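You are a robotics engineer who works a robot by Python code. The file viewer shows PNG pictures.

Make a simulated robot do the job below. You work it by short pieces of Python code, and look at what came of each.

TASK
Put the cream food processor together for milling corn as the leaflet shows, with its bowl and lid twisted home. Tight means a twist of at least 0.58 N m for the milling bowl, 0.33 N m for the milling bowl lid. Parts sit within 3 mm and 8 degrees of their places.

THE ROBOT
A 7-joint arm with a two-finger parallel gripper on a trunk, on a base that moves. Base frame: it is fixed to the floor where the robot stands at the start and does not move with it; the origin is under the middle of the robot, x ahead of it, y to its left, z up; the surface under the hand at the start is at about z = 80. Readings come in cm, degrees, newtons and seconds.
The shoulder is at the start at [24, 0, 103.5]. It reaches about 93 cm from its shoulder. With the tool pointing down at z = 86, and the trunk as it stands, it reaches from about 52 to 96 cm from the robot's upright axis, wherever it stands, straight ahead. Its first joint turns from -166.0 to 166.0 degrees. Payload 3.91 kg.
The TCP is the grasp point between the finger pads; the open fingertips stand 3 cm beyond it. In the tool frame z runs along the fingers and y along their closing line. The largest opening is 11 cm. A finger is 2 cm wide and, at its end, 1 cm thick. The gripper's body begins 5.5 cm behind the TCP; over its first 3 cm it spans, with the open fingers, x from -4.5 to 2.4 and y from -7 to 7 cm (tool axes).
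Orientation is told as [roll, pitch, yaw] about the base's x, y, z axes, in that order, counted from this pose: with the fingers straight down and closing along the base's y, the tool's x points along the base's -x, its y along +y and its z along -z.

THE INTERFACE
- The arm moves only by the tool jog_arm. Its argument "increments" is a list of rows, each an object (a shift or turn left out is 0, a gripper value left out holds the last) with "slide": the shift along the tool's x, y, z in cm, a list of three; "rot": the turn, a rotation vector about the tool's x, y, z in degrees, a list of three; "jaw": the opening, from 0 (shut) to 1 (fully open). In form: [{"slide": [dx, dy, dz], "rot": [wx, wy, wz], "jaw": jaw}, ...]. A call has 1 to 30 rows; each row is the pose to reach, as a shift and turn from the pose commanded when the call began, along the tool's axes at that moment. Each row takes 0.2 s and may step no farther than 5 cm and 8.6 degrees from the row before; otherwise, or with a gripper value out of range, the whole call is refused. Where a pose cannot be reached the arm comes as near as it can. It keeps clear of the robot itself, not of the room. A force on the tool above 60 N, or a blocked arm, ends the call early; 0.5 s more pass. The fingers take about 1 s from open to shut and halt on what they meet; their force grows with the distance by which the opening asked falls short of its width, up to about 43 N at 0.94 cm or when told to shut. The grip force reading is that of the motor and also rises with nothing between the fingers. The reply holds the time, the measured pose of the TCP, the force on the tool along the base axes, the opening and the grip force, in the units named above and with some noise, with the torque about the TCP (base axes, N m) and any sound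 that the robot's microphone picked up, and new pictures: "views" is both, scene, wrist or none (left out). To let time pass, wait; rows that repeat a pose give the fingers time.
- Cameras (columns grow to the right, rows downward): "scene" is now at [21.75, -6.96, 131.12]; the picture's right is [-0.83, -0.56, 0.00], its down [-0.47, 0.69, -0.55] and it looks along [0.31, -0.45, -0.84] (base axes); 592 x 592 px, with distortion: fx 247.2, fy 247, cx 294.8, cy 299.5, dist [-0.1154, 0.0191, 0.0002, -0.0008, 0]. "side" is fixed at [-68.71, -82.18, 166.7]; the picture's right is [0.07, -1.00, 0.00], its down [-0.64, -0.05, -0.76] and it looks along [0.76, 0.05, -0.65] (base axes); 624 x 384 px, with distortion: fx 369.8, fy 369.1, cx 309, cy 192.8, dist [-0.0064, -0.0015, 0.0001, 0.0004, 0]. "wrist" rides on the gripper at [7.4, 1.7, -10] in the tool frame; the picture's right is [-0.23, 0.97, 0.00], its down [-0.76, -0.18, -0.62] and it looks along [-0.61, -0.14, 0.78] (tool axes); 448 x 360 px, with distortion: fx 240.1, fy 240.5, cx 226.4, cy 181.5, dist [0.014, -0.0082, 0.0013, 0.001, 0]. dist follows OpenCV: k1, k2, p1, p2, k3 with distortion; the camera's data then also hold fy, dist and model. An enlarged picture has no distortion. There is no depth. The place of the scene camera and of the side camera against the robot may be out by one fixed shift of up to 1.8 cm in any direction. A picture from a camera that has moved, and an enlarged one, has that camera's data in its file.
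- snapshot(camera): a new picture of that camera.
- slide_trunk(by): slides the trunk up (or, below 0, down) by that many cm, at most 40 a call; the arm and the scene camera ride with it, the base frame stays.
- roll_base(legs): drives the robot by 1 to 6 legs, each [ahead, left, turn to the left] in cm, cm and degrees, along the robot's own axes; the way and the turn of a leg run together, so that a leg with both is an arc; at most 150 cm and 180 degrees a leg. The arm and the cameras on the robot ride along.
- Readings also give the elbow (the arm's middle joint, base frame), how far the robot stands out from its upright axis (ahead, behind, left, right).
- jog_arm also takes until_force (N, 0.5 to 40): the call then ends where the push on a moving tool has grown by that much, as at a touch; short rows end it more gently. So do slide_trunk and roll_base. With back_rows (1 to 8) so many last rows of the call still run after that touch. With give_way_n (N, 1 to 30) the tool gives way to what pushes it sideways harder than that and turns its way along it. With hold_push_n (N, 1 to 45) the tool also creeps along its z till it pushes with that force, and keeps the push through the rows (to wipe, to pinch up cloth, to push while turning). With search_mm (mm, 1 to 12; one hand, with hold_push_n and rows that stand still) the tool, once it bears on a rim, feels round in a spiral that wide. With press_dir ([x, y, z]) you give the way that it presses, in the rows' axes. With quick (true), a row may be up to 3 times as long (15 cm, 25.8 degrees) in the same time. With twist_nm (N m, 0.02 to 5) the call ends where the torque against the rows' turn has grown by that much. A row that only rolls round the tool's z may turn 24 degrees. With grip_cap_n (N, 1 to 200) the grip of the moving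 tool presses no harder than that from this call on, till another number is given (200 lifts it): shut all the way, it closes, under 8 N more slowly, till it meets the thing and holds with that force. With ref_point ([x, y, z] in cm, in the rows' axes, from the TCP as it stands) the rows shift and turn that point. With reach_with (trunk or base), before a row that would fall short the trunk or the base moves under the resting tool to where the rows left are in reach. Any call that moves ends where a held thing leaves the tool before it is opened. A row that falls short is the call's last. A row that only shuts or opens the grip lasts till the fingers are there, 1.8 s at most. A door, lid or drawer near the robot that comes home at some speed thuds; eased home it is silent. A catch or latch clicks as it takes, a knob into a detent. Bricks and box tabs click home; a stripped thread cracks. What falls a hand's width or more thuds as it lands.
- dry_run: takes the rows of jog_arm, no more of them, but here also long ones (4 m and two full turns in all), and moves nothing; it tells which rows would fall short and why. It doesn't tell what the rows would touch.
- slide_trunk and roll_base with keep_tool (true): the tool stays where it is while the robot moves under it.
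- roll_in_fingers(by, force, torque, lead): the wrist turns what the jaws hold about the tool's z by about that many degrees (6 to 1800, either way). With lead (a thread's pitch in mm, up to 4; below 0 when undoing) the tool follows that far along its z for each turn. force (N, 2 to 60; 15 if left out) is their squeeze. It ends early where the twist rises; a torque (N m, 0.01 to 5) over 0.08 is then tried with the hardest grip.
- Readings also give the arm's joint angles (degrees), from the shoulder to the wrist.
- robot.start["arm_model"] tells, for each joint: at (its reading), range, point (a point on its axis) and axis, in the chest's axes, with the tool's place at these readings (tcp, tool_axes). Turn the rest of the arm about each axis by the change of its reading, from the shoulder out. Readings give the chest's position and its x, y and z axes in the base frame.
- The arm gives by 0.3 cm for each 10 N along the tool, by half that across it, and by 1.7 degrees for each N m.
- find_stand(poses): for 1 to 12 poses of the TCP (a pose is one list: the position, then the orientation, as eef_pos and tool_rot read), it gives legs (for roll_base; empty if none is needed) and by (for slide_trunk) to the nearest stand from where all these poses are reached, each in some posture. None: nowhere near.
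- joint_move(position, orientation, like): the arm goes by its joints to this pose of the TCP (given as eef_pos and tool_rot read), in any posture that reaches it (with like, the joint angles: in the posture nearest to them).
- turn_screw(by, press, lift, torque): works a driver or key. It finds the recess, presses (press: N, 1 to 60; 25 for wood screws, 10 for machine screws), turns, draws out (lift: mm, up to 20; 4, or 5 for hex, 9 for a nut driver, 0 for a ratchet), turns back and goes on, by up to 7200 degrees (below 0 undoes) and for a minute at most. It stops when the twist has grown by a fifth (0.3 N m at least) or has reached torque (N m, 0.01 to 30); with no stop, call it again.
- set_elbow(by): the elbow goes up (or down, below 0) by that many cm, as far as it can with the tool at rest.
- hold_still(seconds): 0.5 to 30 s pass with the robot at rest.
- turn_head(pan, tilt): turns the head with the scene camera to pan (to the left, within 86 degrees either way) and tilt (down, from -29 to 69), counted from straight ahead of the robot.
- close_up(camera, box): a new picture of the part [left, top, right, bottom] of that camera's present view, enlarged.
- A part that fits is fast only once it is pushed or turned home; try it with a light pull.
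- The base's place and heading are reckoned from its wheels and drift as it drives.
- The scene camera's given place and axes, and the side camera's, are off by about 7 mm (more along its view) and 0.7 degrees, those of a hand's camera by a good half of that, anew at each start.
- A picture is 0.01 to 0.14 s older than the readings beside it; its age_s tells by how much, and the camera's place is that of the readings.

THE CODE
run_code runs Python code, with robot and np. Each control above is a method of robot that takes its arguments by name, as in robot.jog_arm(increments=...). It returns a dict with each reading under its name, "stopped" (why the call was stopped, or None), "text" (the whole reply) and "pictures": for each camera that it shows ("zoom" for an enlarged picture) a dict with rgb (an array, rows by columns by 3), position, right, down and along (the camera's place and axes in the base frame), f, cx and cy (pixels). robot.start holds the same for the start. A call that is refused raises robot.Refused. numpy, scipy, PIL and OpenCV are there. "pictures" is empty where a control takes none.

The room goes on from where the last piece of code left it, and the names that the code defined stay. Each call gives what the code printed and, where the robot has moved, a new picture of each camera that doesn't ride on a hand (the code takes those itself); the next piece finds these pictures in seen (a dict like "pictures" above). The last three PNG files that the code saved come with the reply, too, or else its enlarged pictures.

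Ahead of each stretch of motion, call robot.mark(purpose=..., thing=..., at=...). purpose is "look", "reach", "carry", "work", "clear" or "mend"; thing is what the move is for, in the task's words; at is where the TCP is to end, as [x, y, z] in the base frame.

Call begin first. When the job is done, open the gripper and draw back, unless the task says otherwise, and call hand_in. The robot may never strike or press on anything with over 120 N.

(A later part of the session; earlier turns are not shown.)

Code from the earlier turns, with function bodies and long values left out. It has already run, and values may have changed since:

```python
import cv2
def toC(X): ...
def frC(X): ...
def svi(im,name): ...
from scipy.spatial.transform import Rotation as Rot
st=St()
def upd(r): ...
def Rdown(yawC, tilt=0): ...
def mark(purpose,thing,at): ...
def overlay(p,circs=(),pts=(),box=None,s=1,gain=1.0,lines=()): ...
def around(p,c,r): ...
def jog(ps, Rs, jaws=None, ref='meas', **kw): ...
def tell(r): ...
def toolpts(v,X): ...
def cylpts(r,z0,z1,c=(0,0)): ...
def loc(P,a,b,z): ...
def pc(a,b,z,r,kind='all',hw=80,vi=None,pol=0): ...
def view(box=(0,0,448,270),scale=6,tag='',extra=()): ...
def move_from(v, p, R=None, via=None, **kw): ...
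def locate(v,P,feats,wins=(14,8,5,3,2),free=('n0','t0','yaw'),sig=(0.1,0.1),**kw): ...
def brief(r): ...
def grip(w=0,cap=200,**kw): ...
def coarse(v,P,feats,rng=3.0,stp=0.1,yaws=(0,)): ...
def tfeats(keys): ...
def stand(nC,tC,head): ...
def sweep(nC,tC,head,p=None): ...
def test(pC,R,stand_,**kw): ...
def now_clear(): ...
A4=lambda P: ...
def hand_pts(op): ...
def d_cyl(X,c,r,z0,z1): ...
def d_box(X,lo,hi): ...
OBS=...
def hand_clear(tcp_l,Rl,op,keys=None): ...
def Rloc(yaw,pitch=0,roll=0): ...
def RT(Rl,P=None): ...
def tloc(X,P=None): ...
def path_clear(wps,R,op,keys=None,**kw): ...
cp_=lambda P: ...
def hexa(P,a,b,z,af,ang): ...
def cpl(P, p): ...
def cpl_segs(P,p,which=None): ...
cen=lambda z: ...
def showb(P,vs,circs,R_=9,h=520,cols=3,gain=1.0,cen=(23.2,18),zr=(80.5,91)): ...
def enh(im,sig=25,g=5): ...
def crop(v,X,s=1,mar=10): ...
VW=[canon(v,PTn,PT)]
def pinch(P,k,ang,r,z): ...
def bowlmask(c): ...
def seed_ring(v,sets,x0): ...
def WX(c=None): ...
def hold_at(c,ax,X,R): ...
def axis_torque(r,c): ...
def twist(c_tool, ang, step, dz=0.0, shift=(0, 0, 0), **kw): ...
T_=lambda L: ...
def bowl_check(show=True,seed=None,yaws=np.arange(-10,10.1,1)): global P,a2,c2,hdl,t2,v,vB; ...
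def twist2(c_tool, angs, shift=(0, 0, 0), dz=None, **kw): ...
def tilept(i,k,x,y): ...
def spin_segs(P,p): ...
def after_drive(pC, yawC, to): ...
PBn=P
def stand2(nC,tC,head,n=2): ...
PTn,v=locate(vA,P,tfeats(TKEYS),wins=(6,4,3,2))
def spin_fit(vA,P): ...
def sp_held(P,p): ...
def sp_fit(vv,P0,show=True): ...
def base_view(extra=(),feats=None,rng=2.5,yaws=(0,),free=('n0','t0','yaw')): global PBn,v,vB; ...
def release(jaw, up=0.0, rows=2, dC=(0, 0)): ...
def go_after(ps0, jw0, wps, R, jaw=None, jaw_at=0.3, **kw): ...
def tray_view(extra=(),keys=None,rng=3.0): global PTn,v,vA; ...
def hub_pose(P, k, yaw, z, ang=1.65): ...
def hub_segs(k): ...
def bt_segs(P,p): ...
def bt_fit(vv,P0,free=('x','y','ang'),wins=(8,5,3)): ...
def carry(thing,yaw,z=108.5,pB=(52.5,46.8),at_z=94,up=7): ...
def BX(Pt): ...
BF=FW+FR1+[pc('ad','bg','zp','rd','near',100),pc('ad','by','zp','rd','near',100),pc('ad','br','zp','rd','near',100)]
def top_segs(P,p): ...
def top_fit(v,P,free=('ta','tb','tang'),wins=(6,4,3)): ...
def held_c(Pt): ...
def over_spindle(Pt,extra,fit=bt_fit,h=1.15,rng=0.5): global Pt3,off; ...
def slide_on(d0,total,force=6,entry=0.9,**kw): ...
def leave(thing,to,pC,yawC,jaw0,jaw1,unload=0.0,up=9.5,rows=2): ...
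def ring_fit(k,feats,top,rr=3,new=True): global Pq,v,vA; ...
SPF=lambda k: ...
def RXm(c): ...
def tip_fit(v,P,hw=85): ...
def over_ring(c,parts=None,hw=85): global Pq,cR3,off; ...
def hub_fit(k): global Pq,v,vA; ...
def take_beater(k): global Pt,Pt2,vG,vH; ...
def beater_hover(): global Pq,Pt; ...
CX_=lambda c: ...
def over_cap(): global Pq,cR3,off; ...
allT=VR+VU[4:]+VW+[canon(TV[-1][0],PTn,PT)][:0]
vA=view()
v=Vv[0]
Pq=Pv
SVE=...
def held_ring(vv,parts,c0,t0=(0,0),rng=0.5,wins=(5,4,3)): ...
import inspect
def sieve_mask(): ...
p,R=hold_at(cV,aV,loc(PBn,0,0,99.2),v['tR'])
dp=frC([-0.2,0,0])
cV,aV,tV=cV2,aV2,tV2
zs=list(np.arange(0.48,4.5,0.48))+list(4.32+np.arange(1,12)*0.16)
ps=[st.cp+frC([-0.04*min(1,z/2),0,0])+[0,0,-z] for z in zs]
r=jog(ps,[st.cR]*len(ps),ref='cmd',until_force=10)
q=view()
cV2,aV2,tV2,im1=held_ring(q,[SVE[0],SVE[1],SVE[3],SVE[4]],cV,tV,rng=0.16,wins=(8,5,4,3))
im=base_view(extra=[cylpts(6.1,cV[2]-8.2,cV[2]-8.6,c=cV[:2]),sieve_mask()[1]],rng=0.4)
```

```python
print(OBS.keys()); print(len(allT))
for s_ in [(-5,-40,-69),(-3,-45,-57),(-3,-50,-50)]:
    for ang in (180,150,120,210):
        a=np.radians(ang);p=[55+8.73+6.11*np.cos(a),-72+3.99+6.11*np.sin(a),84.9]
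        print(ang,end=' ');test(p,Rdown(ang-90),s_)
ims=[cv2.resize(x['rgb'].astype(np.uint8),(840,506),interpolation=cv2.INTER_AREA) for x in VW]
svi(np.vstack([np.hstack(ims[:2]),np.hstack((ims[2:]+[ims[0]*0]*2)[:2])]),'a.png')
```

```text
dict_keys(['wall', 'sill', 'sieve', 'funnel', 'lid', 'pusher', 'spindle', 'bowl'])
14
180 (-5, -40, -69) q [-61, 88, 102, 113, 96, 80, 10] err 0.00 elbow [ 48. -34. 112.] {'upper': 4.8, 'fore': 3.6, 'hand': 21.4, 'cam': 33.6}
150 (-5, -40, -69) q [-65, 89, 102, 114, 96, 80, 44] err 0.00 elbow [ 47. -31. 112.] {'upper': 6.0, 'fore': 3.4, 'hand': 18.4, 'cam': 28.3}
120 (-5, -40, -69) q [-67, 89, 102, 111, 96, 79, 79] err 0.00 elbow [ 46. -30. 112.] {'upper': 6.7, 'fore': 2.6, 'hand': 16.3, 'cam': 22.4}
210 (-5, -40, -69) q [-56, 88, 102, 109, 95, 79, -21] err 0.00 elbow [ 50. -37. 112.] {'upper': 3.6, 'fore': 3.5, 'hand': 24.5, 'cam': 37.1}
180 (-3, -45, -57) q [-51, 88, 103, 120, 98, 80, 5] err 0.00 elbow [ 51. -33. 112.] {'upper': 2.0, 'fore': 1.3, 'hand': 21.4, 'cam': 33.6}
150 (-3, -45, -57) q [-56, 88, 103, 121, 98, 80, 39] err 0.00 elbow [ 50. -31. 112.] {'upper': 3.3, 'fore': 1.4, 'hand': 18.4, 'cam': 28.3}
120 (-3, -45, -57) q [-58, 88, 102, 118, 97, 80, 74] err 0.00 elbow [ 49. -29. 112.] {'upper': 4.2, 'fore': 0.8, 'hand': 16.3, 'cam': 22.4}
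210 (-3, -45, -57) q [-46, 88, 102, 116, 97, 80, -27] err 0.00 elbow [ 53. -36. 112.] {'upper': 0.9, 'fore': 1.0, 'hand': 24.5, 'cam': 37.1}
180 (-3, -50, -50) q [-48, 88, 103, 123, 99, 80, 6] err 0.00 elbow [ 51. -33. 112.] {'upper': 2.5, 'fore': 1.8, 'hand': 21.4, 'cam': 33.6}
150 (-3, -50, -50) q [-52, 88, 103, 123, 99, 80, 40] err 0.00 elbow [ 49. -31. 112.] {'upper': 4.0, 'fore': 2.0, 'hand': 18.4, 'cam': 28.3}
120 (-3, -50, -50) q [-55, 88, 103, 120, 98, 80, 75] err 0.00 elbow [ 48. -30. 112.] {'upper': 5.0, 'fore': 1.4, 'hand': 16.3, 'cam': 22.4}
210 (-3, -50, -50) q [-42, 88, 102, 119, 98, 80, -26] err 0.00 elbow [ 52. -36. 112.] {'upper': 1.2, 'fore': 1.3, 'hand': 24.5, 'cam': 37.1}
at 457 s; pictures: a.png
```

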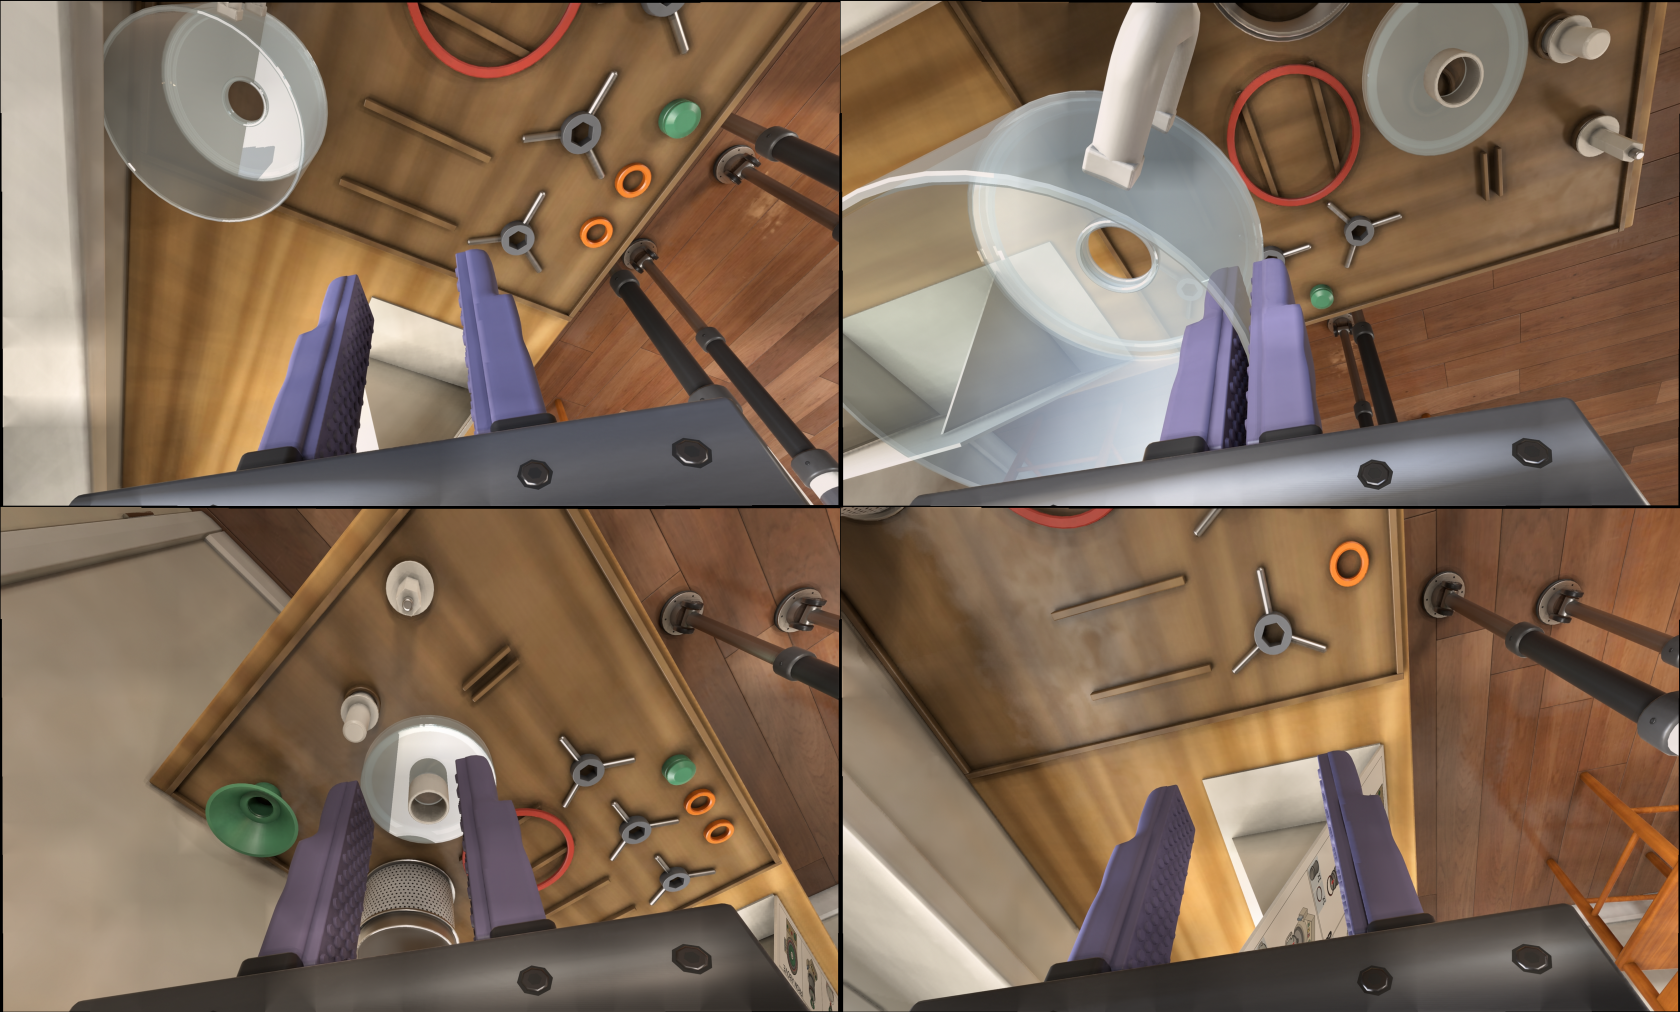

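```python
for s_ in [(-3,-55,-53),(-3,-55,-60),(-5,-48,-65),(-4,-45,-69),(-3,-52,-63)]:
    for ang in (180,165):
        a=np.radians(ang);p=[55+8.73+6.11*np.cos(a),-72+3.99+6.11*np.sin(a),84.9]
        print(ang,end=' ');test(p,Rdown(ang-90),s_)
    top,yw=after_drive([57.6,-68,112.5],80,s_);print('   pre-pose',toC(top),yw);sweep(*s_,p=top)
print(toC(st.cp),st.q)
```

```text
180 (-3, -55, -53) q [-61, 88, 103, 126, 99, 80, 13] err 0.00 elbow [ 46. -34. 112.] {'upper': 6.3, 'fore': 4.9, 'hand': 21.4, 'cam': 33.6}
165 (-3, -55, -53) q [-64, 88, 104, 126, 99, 80, 30] err 0.00 elbow [ 45. -33. 112.] {'upper': 7.3, 'fore': 5.0, 'hand': 19.8, 'cam': 31.1}
   pre-pose [ 43.914  35.336 112.5  ] 126.10896041728252
swing: max n 64.0, nearest to leaflet top 1.1, end [ 57.8 -67.2]
180 (-3, -55, -60) q [-72, 89, 104, 126, 99, 80, 18] err 0.00 elbow [ 44. -35. 112.] {'upper': 8.7, 'fore': 6.8, 'hand': 21.4, 'cam': 33.6}
165 (-3, -55, -60) q [-75, 89, 104, 126, 99, 80, 35] err 0.00 elbow [ 43. -34. 112.] {'upper': 9.7, 'fore': 6.9, 'hand': 19.8, 'cam': 31.1}
   pre-pose [ 39.225  41.276 112.5  ] 133.10896041728253
swing: max n 64.4, nearest to leaflet top 0.9, end [ 57.8 -67.2]
180 (-5, -48, -65) q [-67, 89, 103, 119, 97, 80, 15] err 0.00 elbow [ 45. -35. 112.] {'upper': 7.4, 'fore': 5.8, 'hand': 21.4, 'cam': 33.6}
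165 (-5, -48, -65) q [-70, 89, 103, 119, 98, 80, 32] err 0.00 elbow [ 44. -34. 112.] {'upper': 8.2, 'fore': 5.7, 'hand': 19.8, 'cam': 31.1}
   pre-pose [ 42.476  43.243 112.5  ] 138.10896041728253
swing: max n 67.1, nearest to leaflet top 4.5, end [ 57.9 -67.1]
180 (-4, -45, -69) q [-69, 89, 103, 118, 97, 80, 13] err 0.00 elbow [ 46. -34. 112.] {'upper': 6.4, 'fore': 5.0, 'hand': 21.4, 'cam': 33.6}
165 (-4, -45, -69) q [-72, 89, 103, 119, 97, 80, 30] err 0.00 elbow [ 45. -33. 112.] {'upper': 7.2, 'fore': 5.0, 'hand': 19.8, 'cam': 31.1}
   pre-pose [ 41.552  44.331 112.5  ] 142.10896041728253
swing: max n 67.9, nearest to leaflet top 5.1, end [ 57.9 -67.1]
180 (-3, -52, -63) q [-72, 89, 103, 124, 99, 80, 16] err 0.00 elbow [ 45. -35. 112.] {'upper': 7.7, 'fore': 6.1, 'hand': 21.4, 'cam': 33.6}
165 (-3, -52, -63) q [-74, 89, 103, 124, 99, 80, 33] err 0.00 elbow [ 44. -34. 112.] {'upper': 8.7, 'fore': 6.1, 'hand': 19.8, 'cam': 31.1}
   pre-pose [ 39.513  41.999 112.5  ] 136.10896041728253
swing: max n 65.3, nearest to leaflet top 1.9, end [ 57.8 -67.2]
[ 41.401  47.225 101.47 ] [-71.9 101.4  84.8 115.9  77.6  89.   63.9]
at 457 s; pictures: none, as the robot has not moved
```

```python
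toT=(-5,-48,-65)
r=leave('sieve',toT,[57.6,-68,112.5],82,1.8,2.2,unload=0.0,up=6,rows=3)
print(r.get('heard'))
q=view();svi(cv2.resize(q['rgb'].astype(np.uint8),None,fx=0.55,fy=0.55,interpolation=cv2.INTER_AREA),'a.png');VS8=q
```

```text
t=460.9 posC [ 42.45  43.35 112.17] elb [  7.  47. 128.] F_C [0.2 0.3 0.3] M_C [-0.01 -0.01 -0.04] open 2.16 grip 0.1 q [-70, 111, 74, 113, 64, 95, 28] trunk 2.7
    cam-pose [ 42.428  43.296 112.393] [  0.144   0.017 140.073] err [-0.049  0.054 -0.107] [-0.04  0.14 -0.04]
swing: max n 67.1, nearest to leaflet top 4.5, end [ 57.8 -67.2]
None
at 461 s; pictures: scene, side, a.png
```

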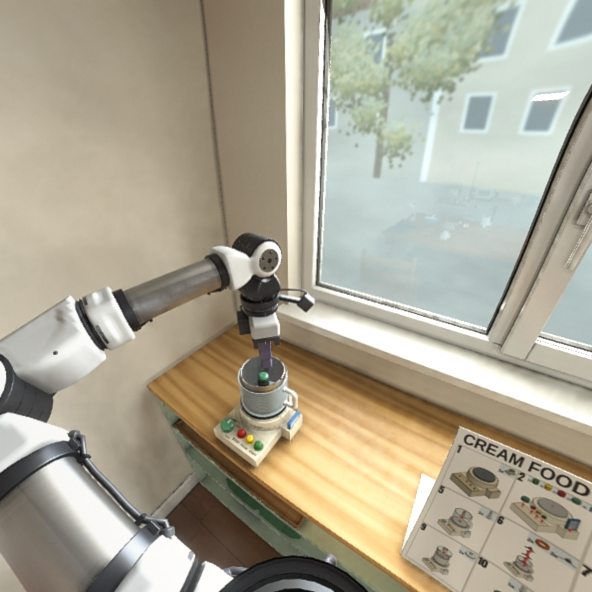

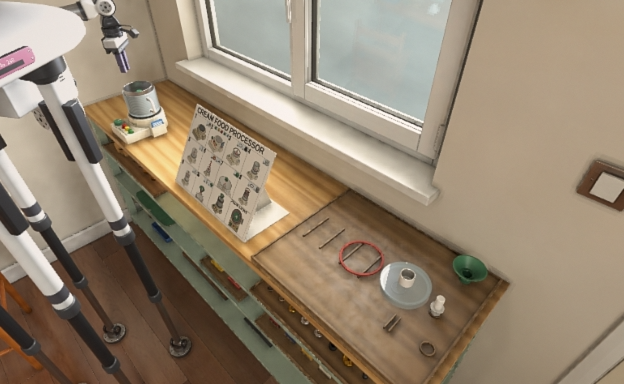

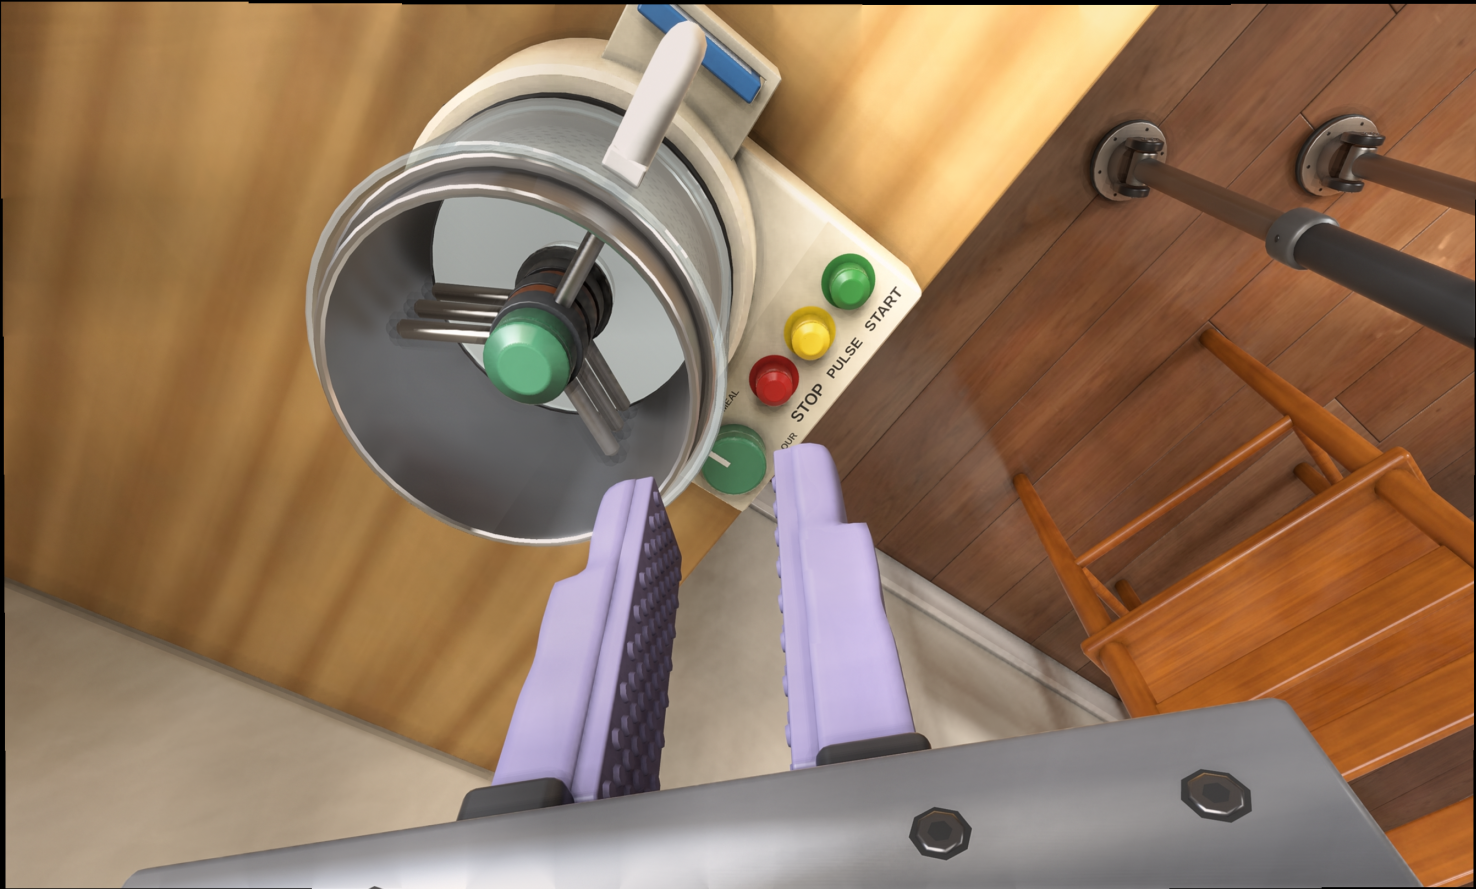

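```python
P=dict(PBn);P.update(ca=0.0,cb=0.0,cz=99.46,cro=5.692,cri=5.436)
FWn=[pc(0,0,'zw','rwo','near',85),pc(0,0,'zw','rwi','near',70)]
FC=[pc('ca','cb','cz','cro','far',105),pc('ca','cb','cz','cro','near',55,None,-1),pc('ca','cb','cz','cri','near',75)]
BF2=FWn+BF[2:]
P1=coarse(VS8,P,BF2,rng=0.4,stp=0.05)
P2,v=locate(VS8,P1,BF2+FC,wins=(6,4,3,2),free=('n0','t0','yaw','ca','cb','cz','cri'),sig=(0.04,0.05),n=90)
svi(overlay(v,[f[0](P2) for f in BF2+FC],v['E'],box=around(v,loc(P2,0,0,98),8),s=1.3),'a.png')
```

```text
coarse [ 5.28 -0.1  -0.    0.  ]
{'n0': 46.595, 't0': 49.048, 'yaw': 1.936, 'ca': 0.022, 'cb': -0.022, 'cz': 99.213, 'cri': 5.395} 
D [[0.0, 0.0, -0.08, 0.01, -0.19, 0.0]] G [] mount  med 0.0058 769
at 461 s; pictures: a.png
```

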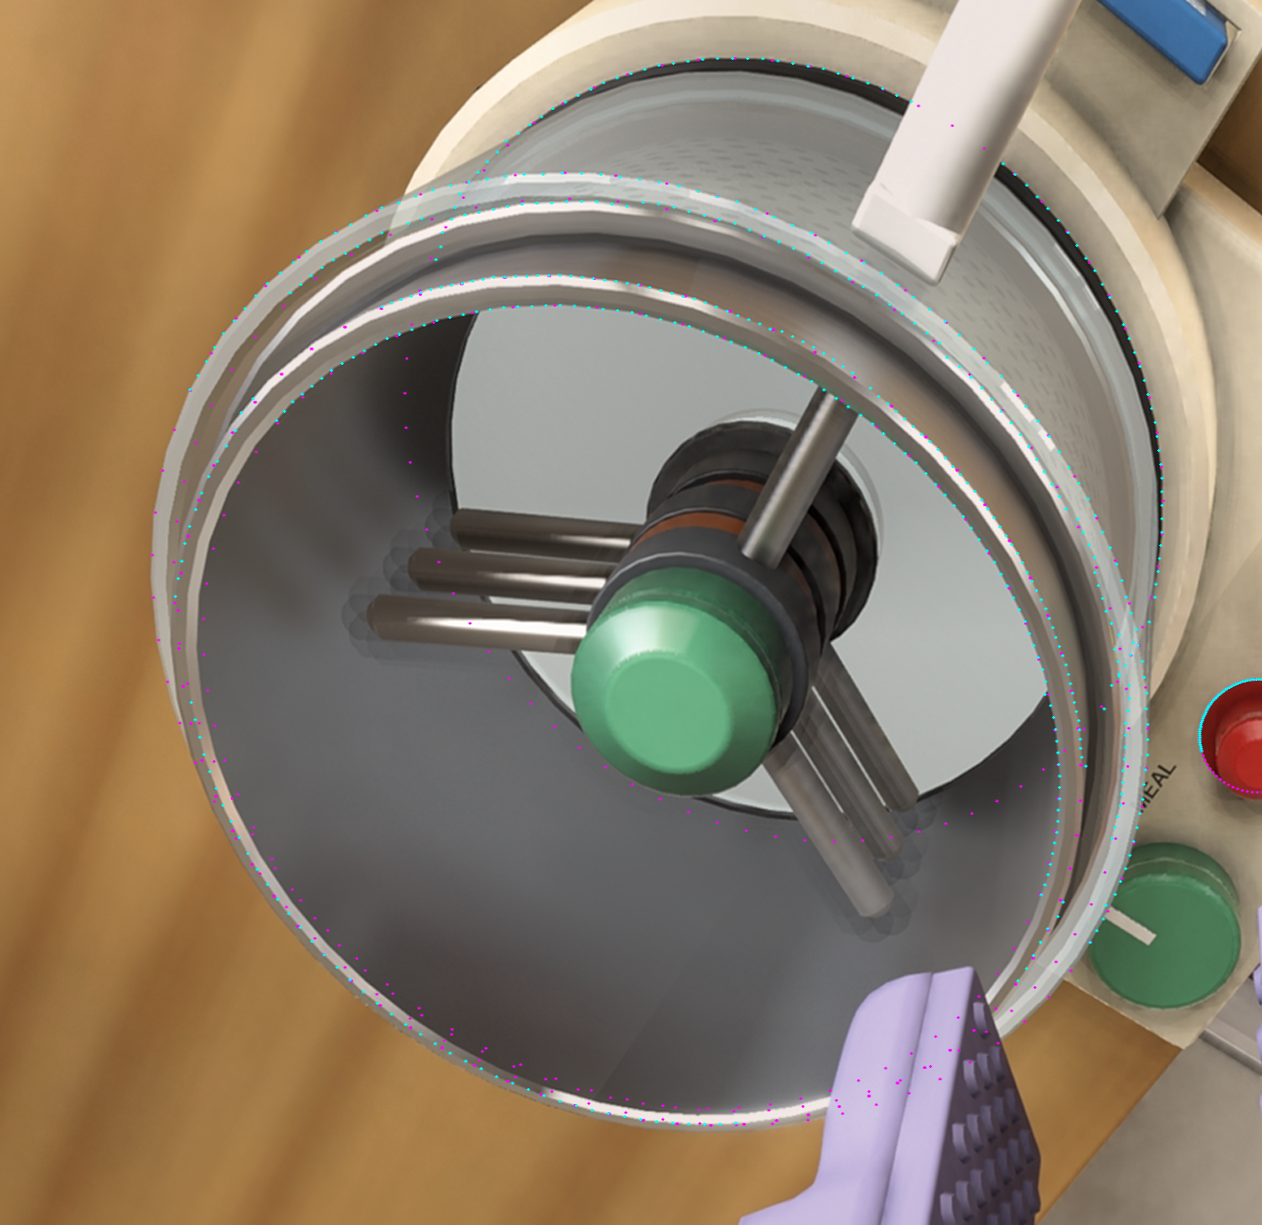

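```python
PBn=P2;PBn['cz']=99.28
mark('reach','red ring',pinch(PTn,'rr',172,6.11,84.9))
r=stand(*toT)
im=tray_view(keys=['rr','rri']);svi(im,'a.png');VL=[v];PL=[dict(PTn)]
now_clear()
```

```text
peak n 2.4
t=465.3 posC [ 53.44 -62.68 112.23] elb [ 37. -31. 128.] F_C [ 0.7 -0.  -0.4] M_C [0.01 0.01 0.05] open 2.16 grip 0.1 q [-70, 111, 74, 113, 64, 95, 28] trunk 2.7
    cam-pose [ 53.472 -62.472 112.282] [ 0.115  0.115 83.393] err [ 0.018  0.07  -0.107] [ 0.1   0.11 -0.04]
baseC [ -9.538 -44.928] -62.9
coarse [ 4.26 -0.1   0.4   0.  ]
{'n0': 50.161, 't0': -69.483, 'yaw': 0.913} 
D [[0.0, -0.0, 0.06, -0.01, -0.02, -0.0]] G [] mount  med 0.0051 185
clear {'upper': 19.7, 'fore': 19.8, 'hand': 21.2, 'cam': 34.4}
at 465 s; pictures: scene, side, a.png
```

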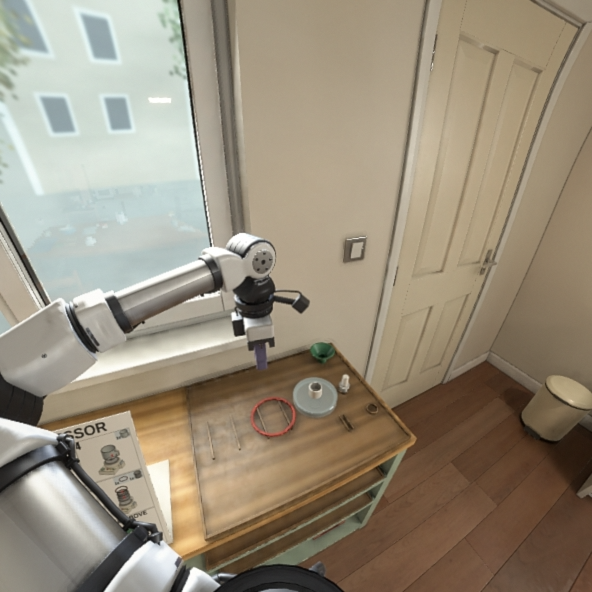

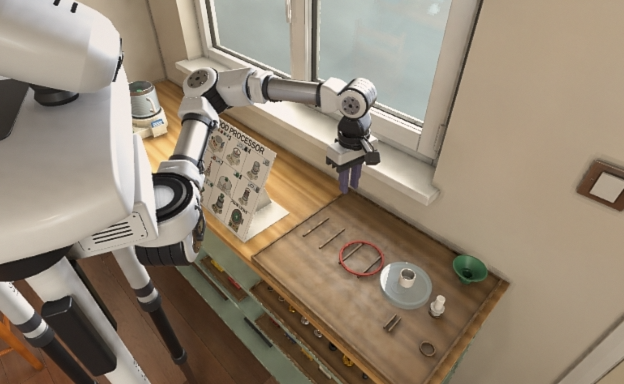

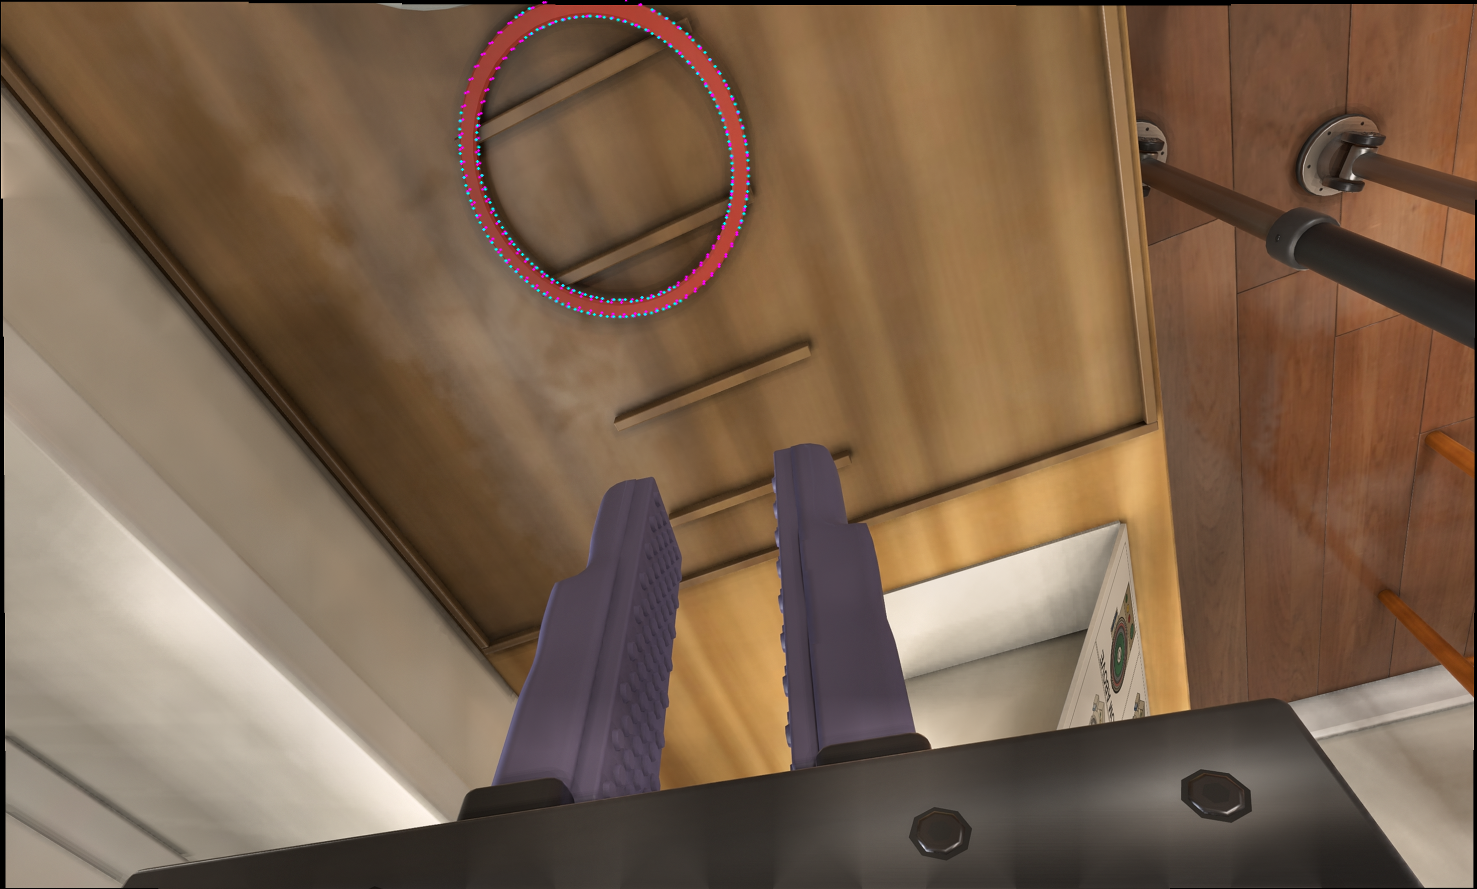

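```python
angR=176
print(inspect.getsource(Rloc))
p=pinch(PTn,'rr',angR,6.115,87.2);R=Rloc(PTn,angR-90)
mark('reach','red ring',p+[0,0,-2.4])
move_from(v,p,R,via=[p+[0,0,6]],step=3.8)
im=ring_fit('rr',tfeats(['rr','rri']),82,rr=7.5);svi(cv2.resize(vA['rgb'].astype(np.uint8),None,fx=0.55,fy=0.55,interpolation=cv2.INTER_AREA),'a.png');VL.append(v);PL.append(dict(Pq))
print(toC(pinch(Pq,'rr',angR,6.115,84.8)-v['tp']));now_clear()
```

```text
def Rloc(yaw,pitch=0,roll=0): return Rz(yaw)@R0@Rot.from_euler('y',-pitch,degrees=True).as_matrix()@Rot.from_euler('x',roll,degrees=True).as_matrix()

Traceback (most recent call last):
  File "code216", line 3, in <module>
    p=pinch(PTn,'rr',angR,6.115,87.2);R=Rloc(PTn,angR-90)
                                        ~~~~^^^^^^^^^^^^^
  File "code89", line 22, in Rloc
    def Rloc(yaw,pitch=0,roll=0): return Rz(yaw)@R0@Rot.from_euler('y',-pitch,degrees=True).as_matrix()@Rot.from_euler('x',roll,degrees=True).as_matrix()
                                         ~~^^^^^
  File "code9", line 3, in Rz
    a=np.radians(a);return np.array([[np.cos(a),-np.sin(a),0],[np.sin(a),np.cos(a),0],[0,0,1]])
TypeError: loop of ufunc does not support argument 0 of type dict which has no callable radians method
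at 465 s; pictures: none, as the robot has not moved
```

```python
p=pinch(PTn,'rr',angR,6.115,87.2);R=Rdown(angR-90+PTn['yaw'])
print(Rot.from_matrix(R@v['tR'].T).as_rotvec(degrees=True))
mark('reach','red ring',p+[0,0,-2.4])
move_from(v,p,R,via=[p+[0,0,6]],step=3.8)
im=ring_fit('rr',tfeats(['rr','rri']),82,rr=7.5);svi(cv2.resize(vA['rgb'].astype(np.uint8),None,fx=0.55,fy=0.55,interpolation=cv2.INTER_AREA),'a.png');VL.append(v);PL.append(dict(Pq))
print(toC(pinch(Pq,'rr',angR,6.115,84.8)-v['tp']));now_clear()
```

```text
[ 0.006 -0.145  3.52 ]
t=467.4 posC [ 52.84 -65.32  87.17] elb [ 42. -32. 116.] F_C [-0.6  0.5  0.3] M_C [ 0.01 -0.01 -0.01] open 2.16 grip 0.0 q [-63, 96, 103, 120, 92, 76, 15] trunk 2.7
    cam-pose [ 52.849 -65.221  87.235] [-0.22   0.017 86.884] err [ 0.133 -0.215 -0.031] [-0.09 -0.05 -0.06]
coarse [ 3.56  0.02 -0.06  0.  ]
{'n0': 50.16, 't0': -69.544} 
D [[0.0, -0.0, 0.0, -0.0, 0.0, -0.0]] G [] mount  med 0.0077 267
tcp from part [-5.983  0.15  87.212]
[-0.123  0.179 -2.412]
clear {'upper': 8.4, 'fore': 6.8, 'hand': 21.5, 'cam': 33.4}
at 467 s; pictures: scene, side, a.png
```

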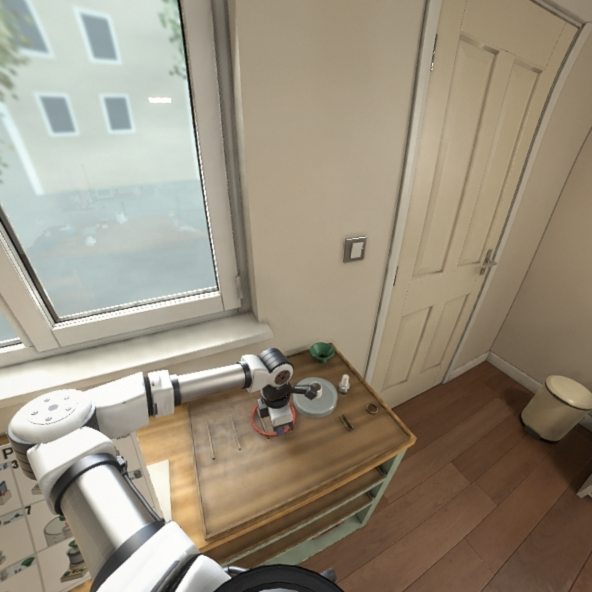

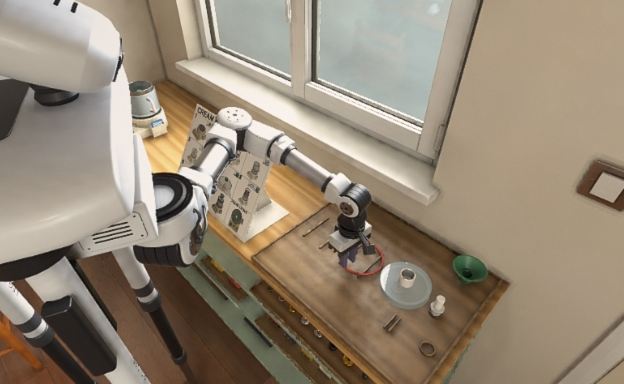

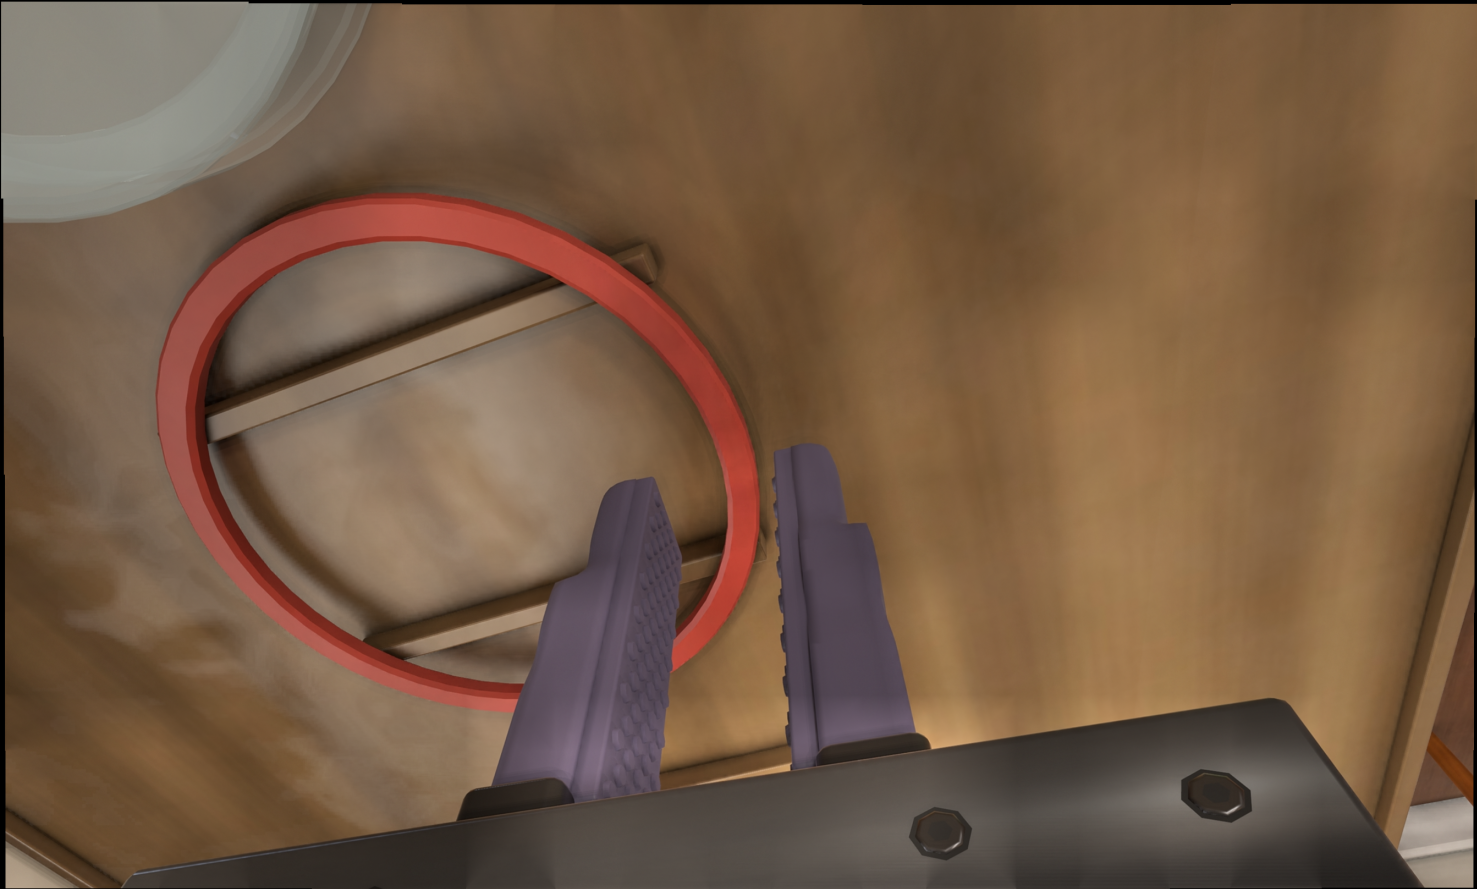

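```python
p=pinch(Pq,'rr',angR,6.07,84.76)
move_from(v,p,R,step=1.0)
im=ring_fit('rr',tfeats(['rr','rri']),82,rr=7.5);print(toC(pinch(Pq,'rr',angR,6.07,84.76)-v['tp']))
VL.append(v);PL.append(dict(Pq))
svi(crop(v,toolpts(v,[[x,y,z] for x in(-2,2) for y in(-3,3) for z in(1,4)]),s=1.5).astype(np.uint8),'a.png')
```

```text
t=468.5 posC [ 52.74 -65.05  84.65] elb [ 42. -32. 116.] F_C [ 0.3 -0.5  0.3] M_C [-0.02  0.01  0.  ] open 2.16 grip 0.1 q [-62, 94, 106, 119, 94, 74, 15] trunk 2.7
    cam-pose [ 52.737 -64.861  84.792] [ 0.335 -0.167 86.987] err [ 0.099 -0.032 -0.022] [0.27 0.08 0.01]
coarse [ 3.39 -0.06 -0.02  0.  ]
{'n0': 50.115, 't0': -69.483} 
D [[0.0, -0.0, 0.03, -0.01, 0.0, -0.0]] G [] mount  med 0.0119 268
tcp from part [-6.045  0.416 84.763]
[-0.016 -0.089 -0.003]
at 469 s; pictures: scene, side, a.png
```

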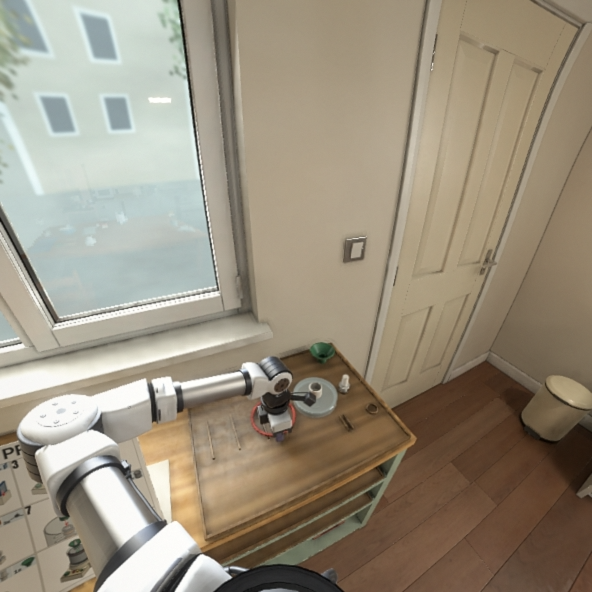

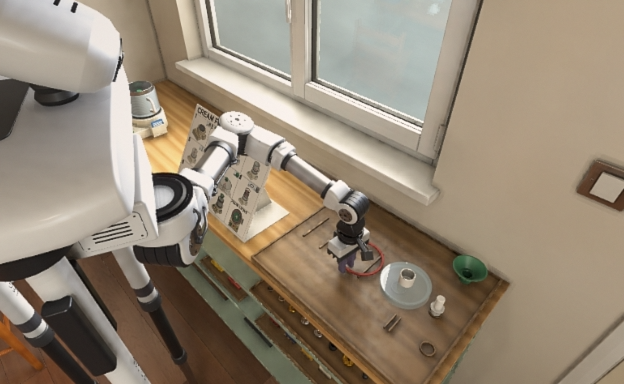

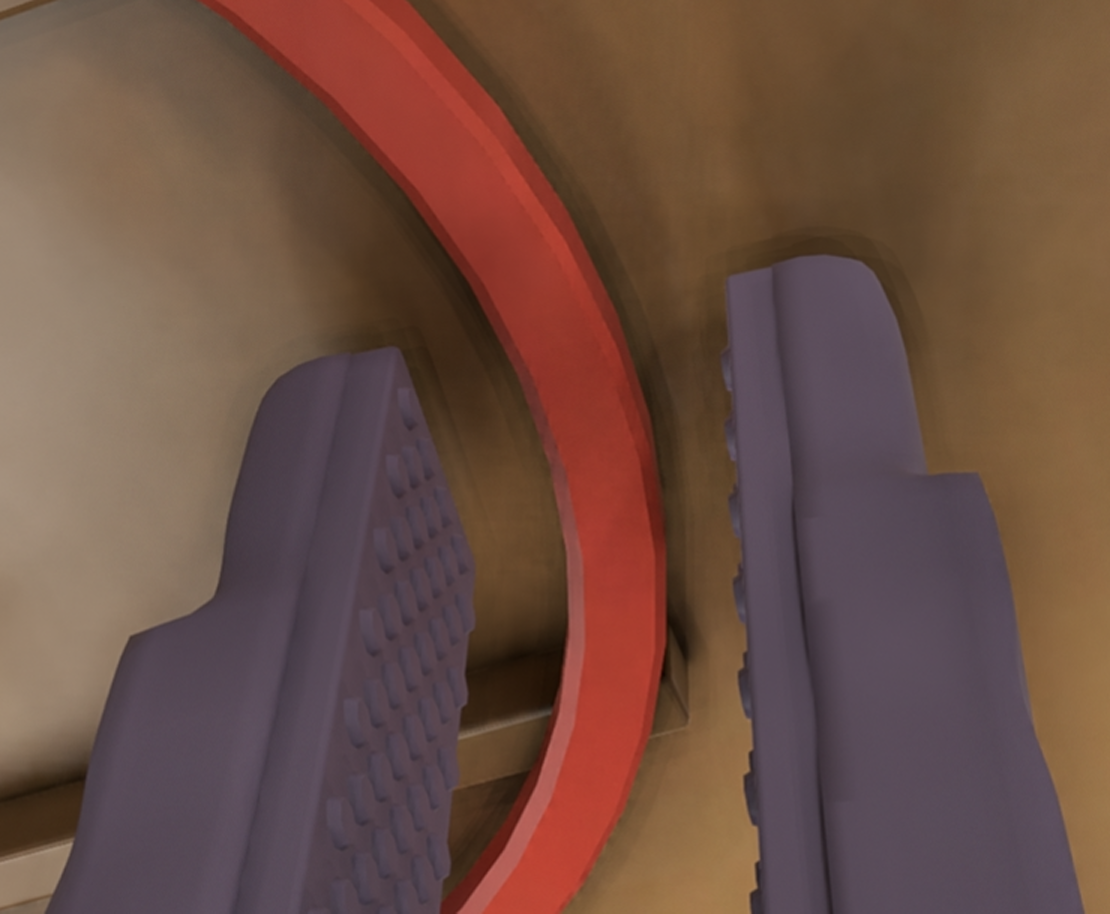

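```python
r=grip(0,25)
RRG=[(6.47,0,'near',75),(6.47,0.39,'far',75),(5.76,0,'far',75),(5.76,0.39,'near',75)]
q=view();cR_,aR_,tR_,im=held_ring(q,RRG,(0,-6.07,3.11),rng=0.3,wins=(8,5,4,3));svi(im,'a.png')
```

```text
t=470.2 posC [ 52.7  -65.03  84.66] elb [ 42. -32. 115.] F_C [ 0.3 -0.2  0.3] M_C [-0.03  0.    0.04] open 0.59 grip 25.6 q [-62, 94, 106, 119, 95, 74, 15] trunk 2.7
     {'mean force': [0.18, -0.18, 0.14]}
    cam-pose [ 52.696 -64.847  84.79 ] [ 0.328 -0.154 86.985] err [ 0.058 -0.018 -0.023] [0.25 0.08 0.01]
centre [-0.121 -6.089  3.122] tilt [0.57 0.11] med 0.0072 [47, 51, 49, 49]
at 470 s; pictures: scene, side, a.png
```

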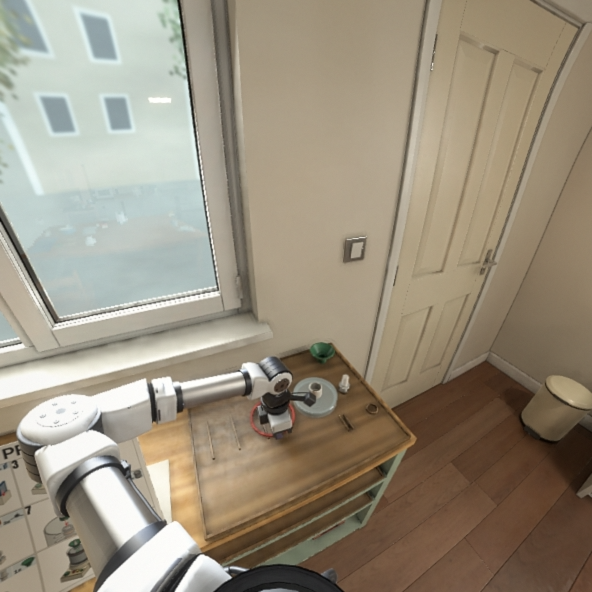

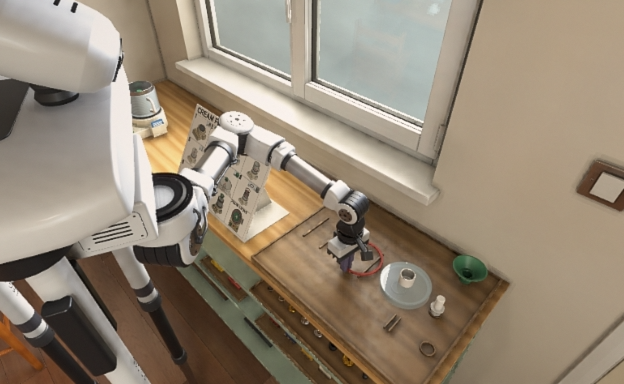

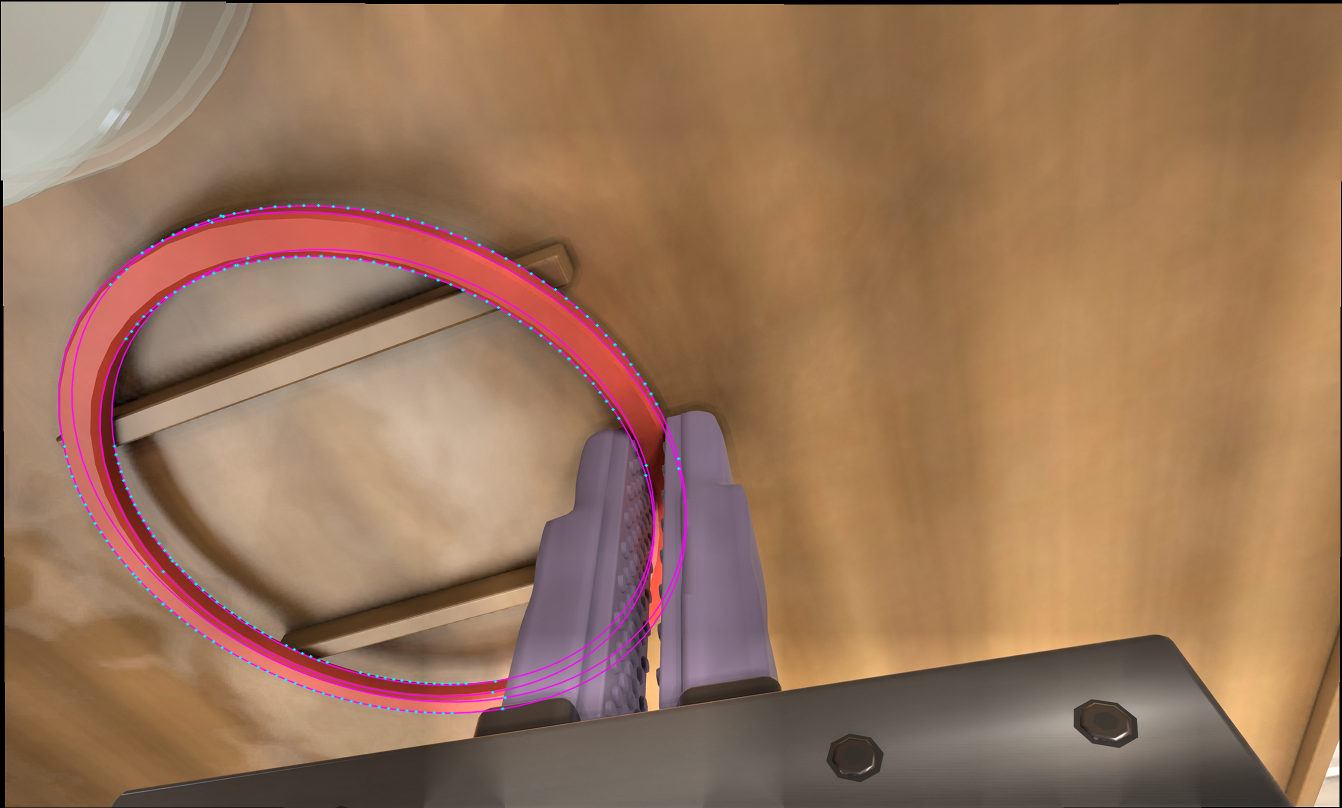

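```python
r=carry('red ring',108,z=112.5,pB=(45.5,46),at_z=102.5,up=10)
q=view();cR_,aR_,tR_,im=held_ring(q,RRG,cR_,tR_,rng=0.3,wins=(8,5,4,3));svi(im,'a.png');VL.append(q);PL.append(dict(Pq))
```

```text
t=472.5 posC [ 56.03 -61.06 112.32] elb [ 38. -30. 126.] F_C [ 0.6 -0.8  0. ] M_C [ 0.03 -0.02  0.03] open 0.59 grip 26.6 q [-69, 108, 74, 109, 67, 98, 64] trunk 2.7
    cam-pose [ 56.119 -60.954 112.469] [ 0.112 -0.17  51.101] err [ 0.085  0.097 -0.031] [ 0.14 -0.15 -0.02]
swing: max n 68.5, nearest to leaflet top 5.8, end [44.7 46.8]
centre [-0.115 -6.091  3.124] tilt [0.54 0.12] med 0.007 [46, 51, 50, 48]
at 472 s; pictures: scene, side, a.png
```

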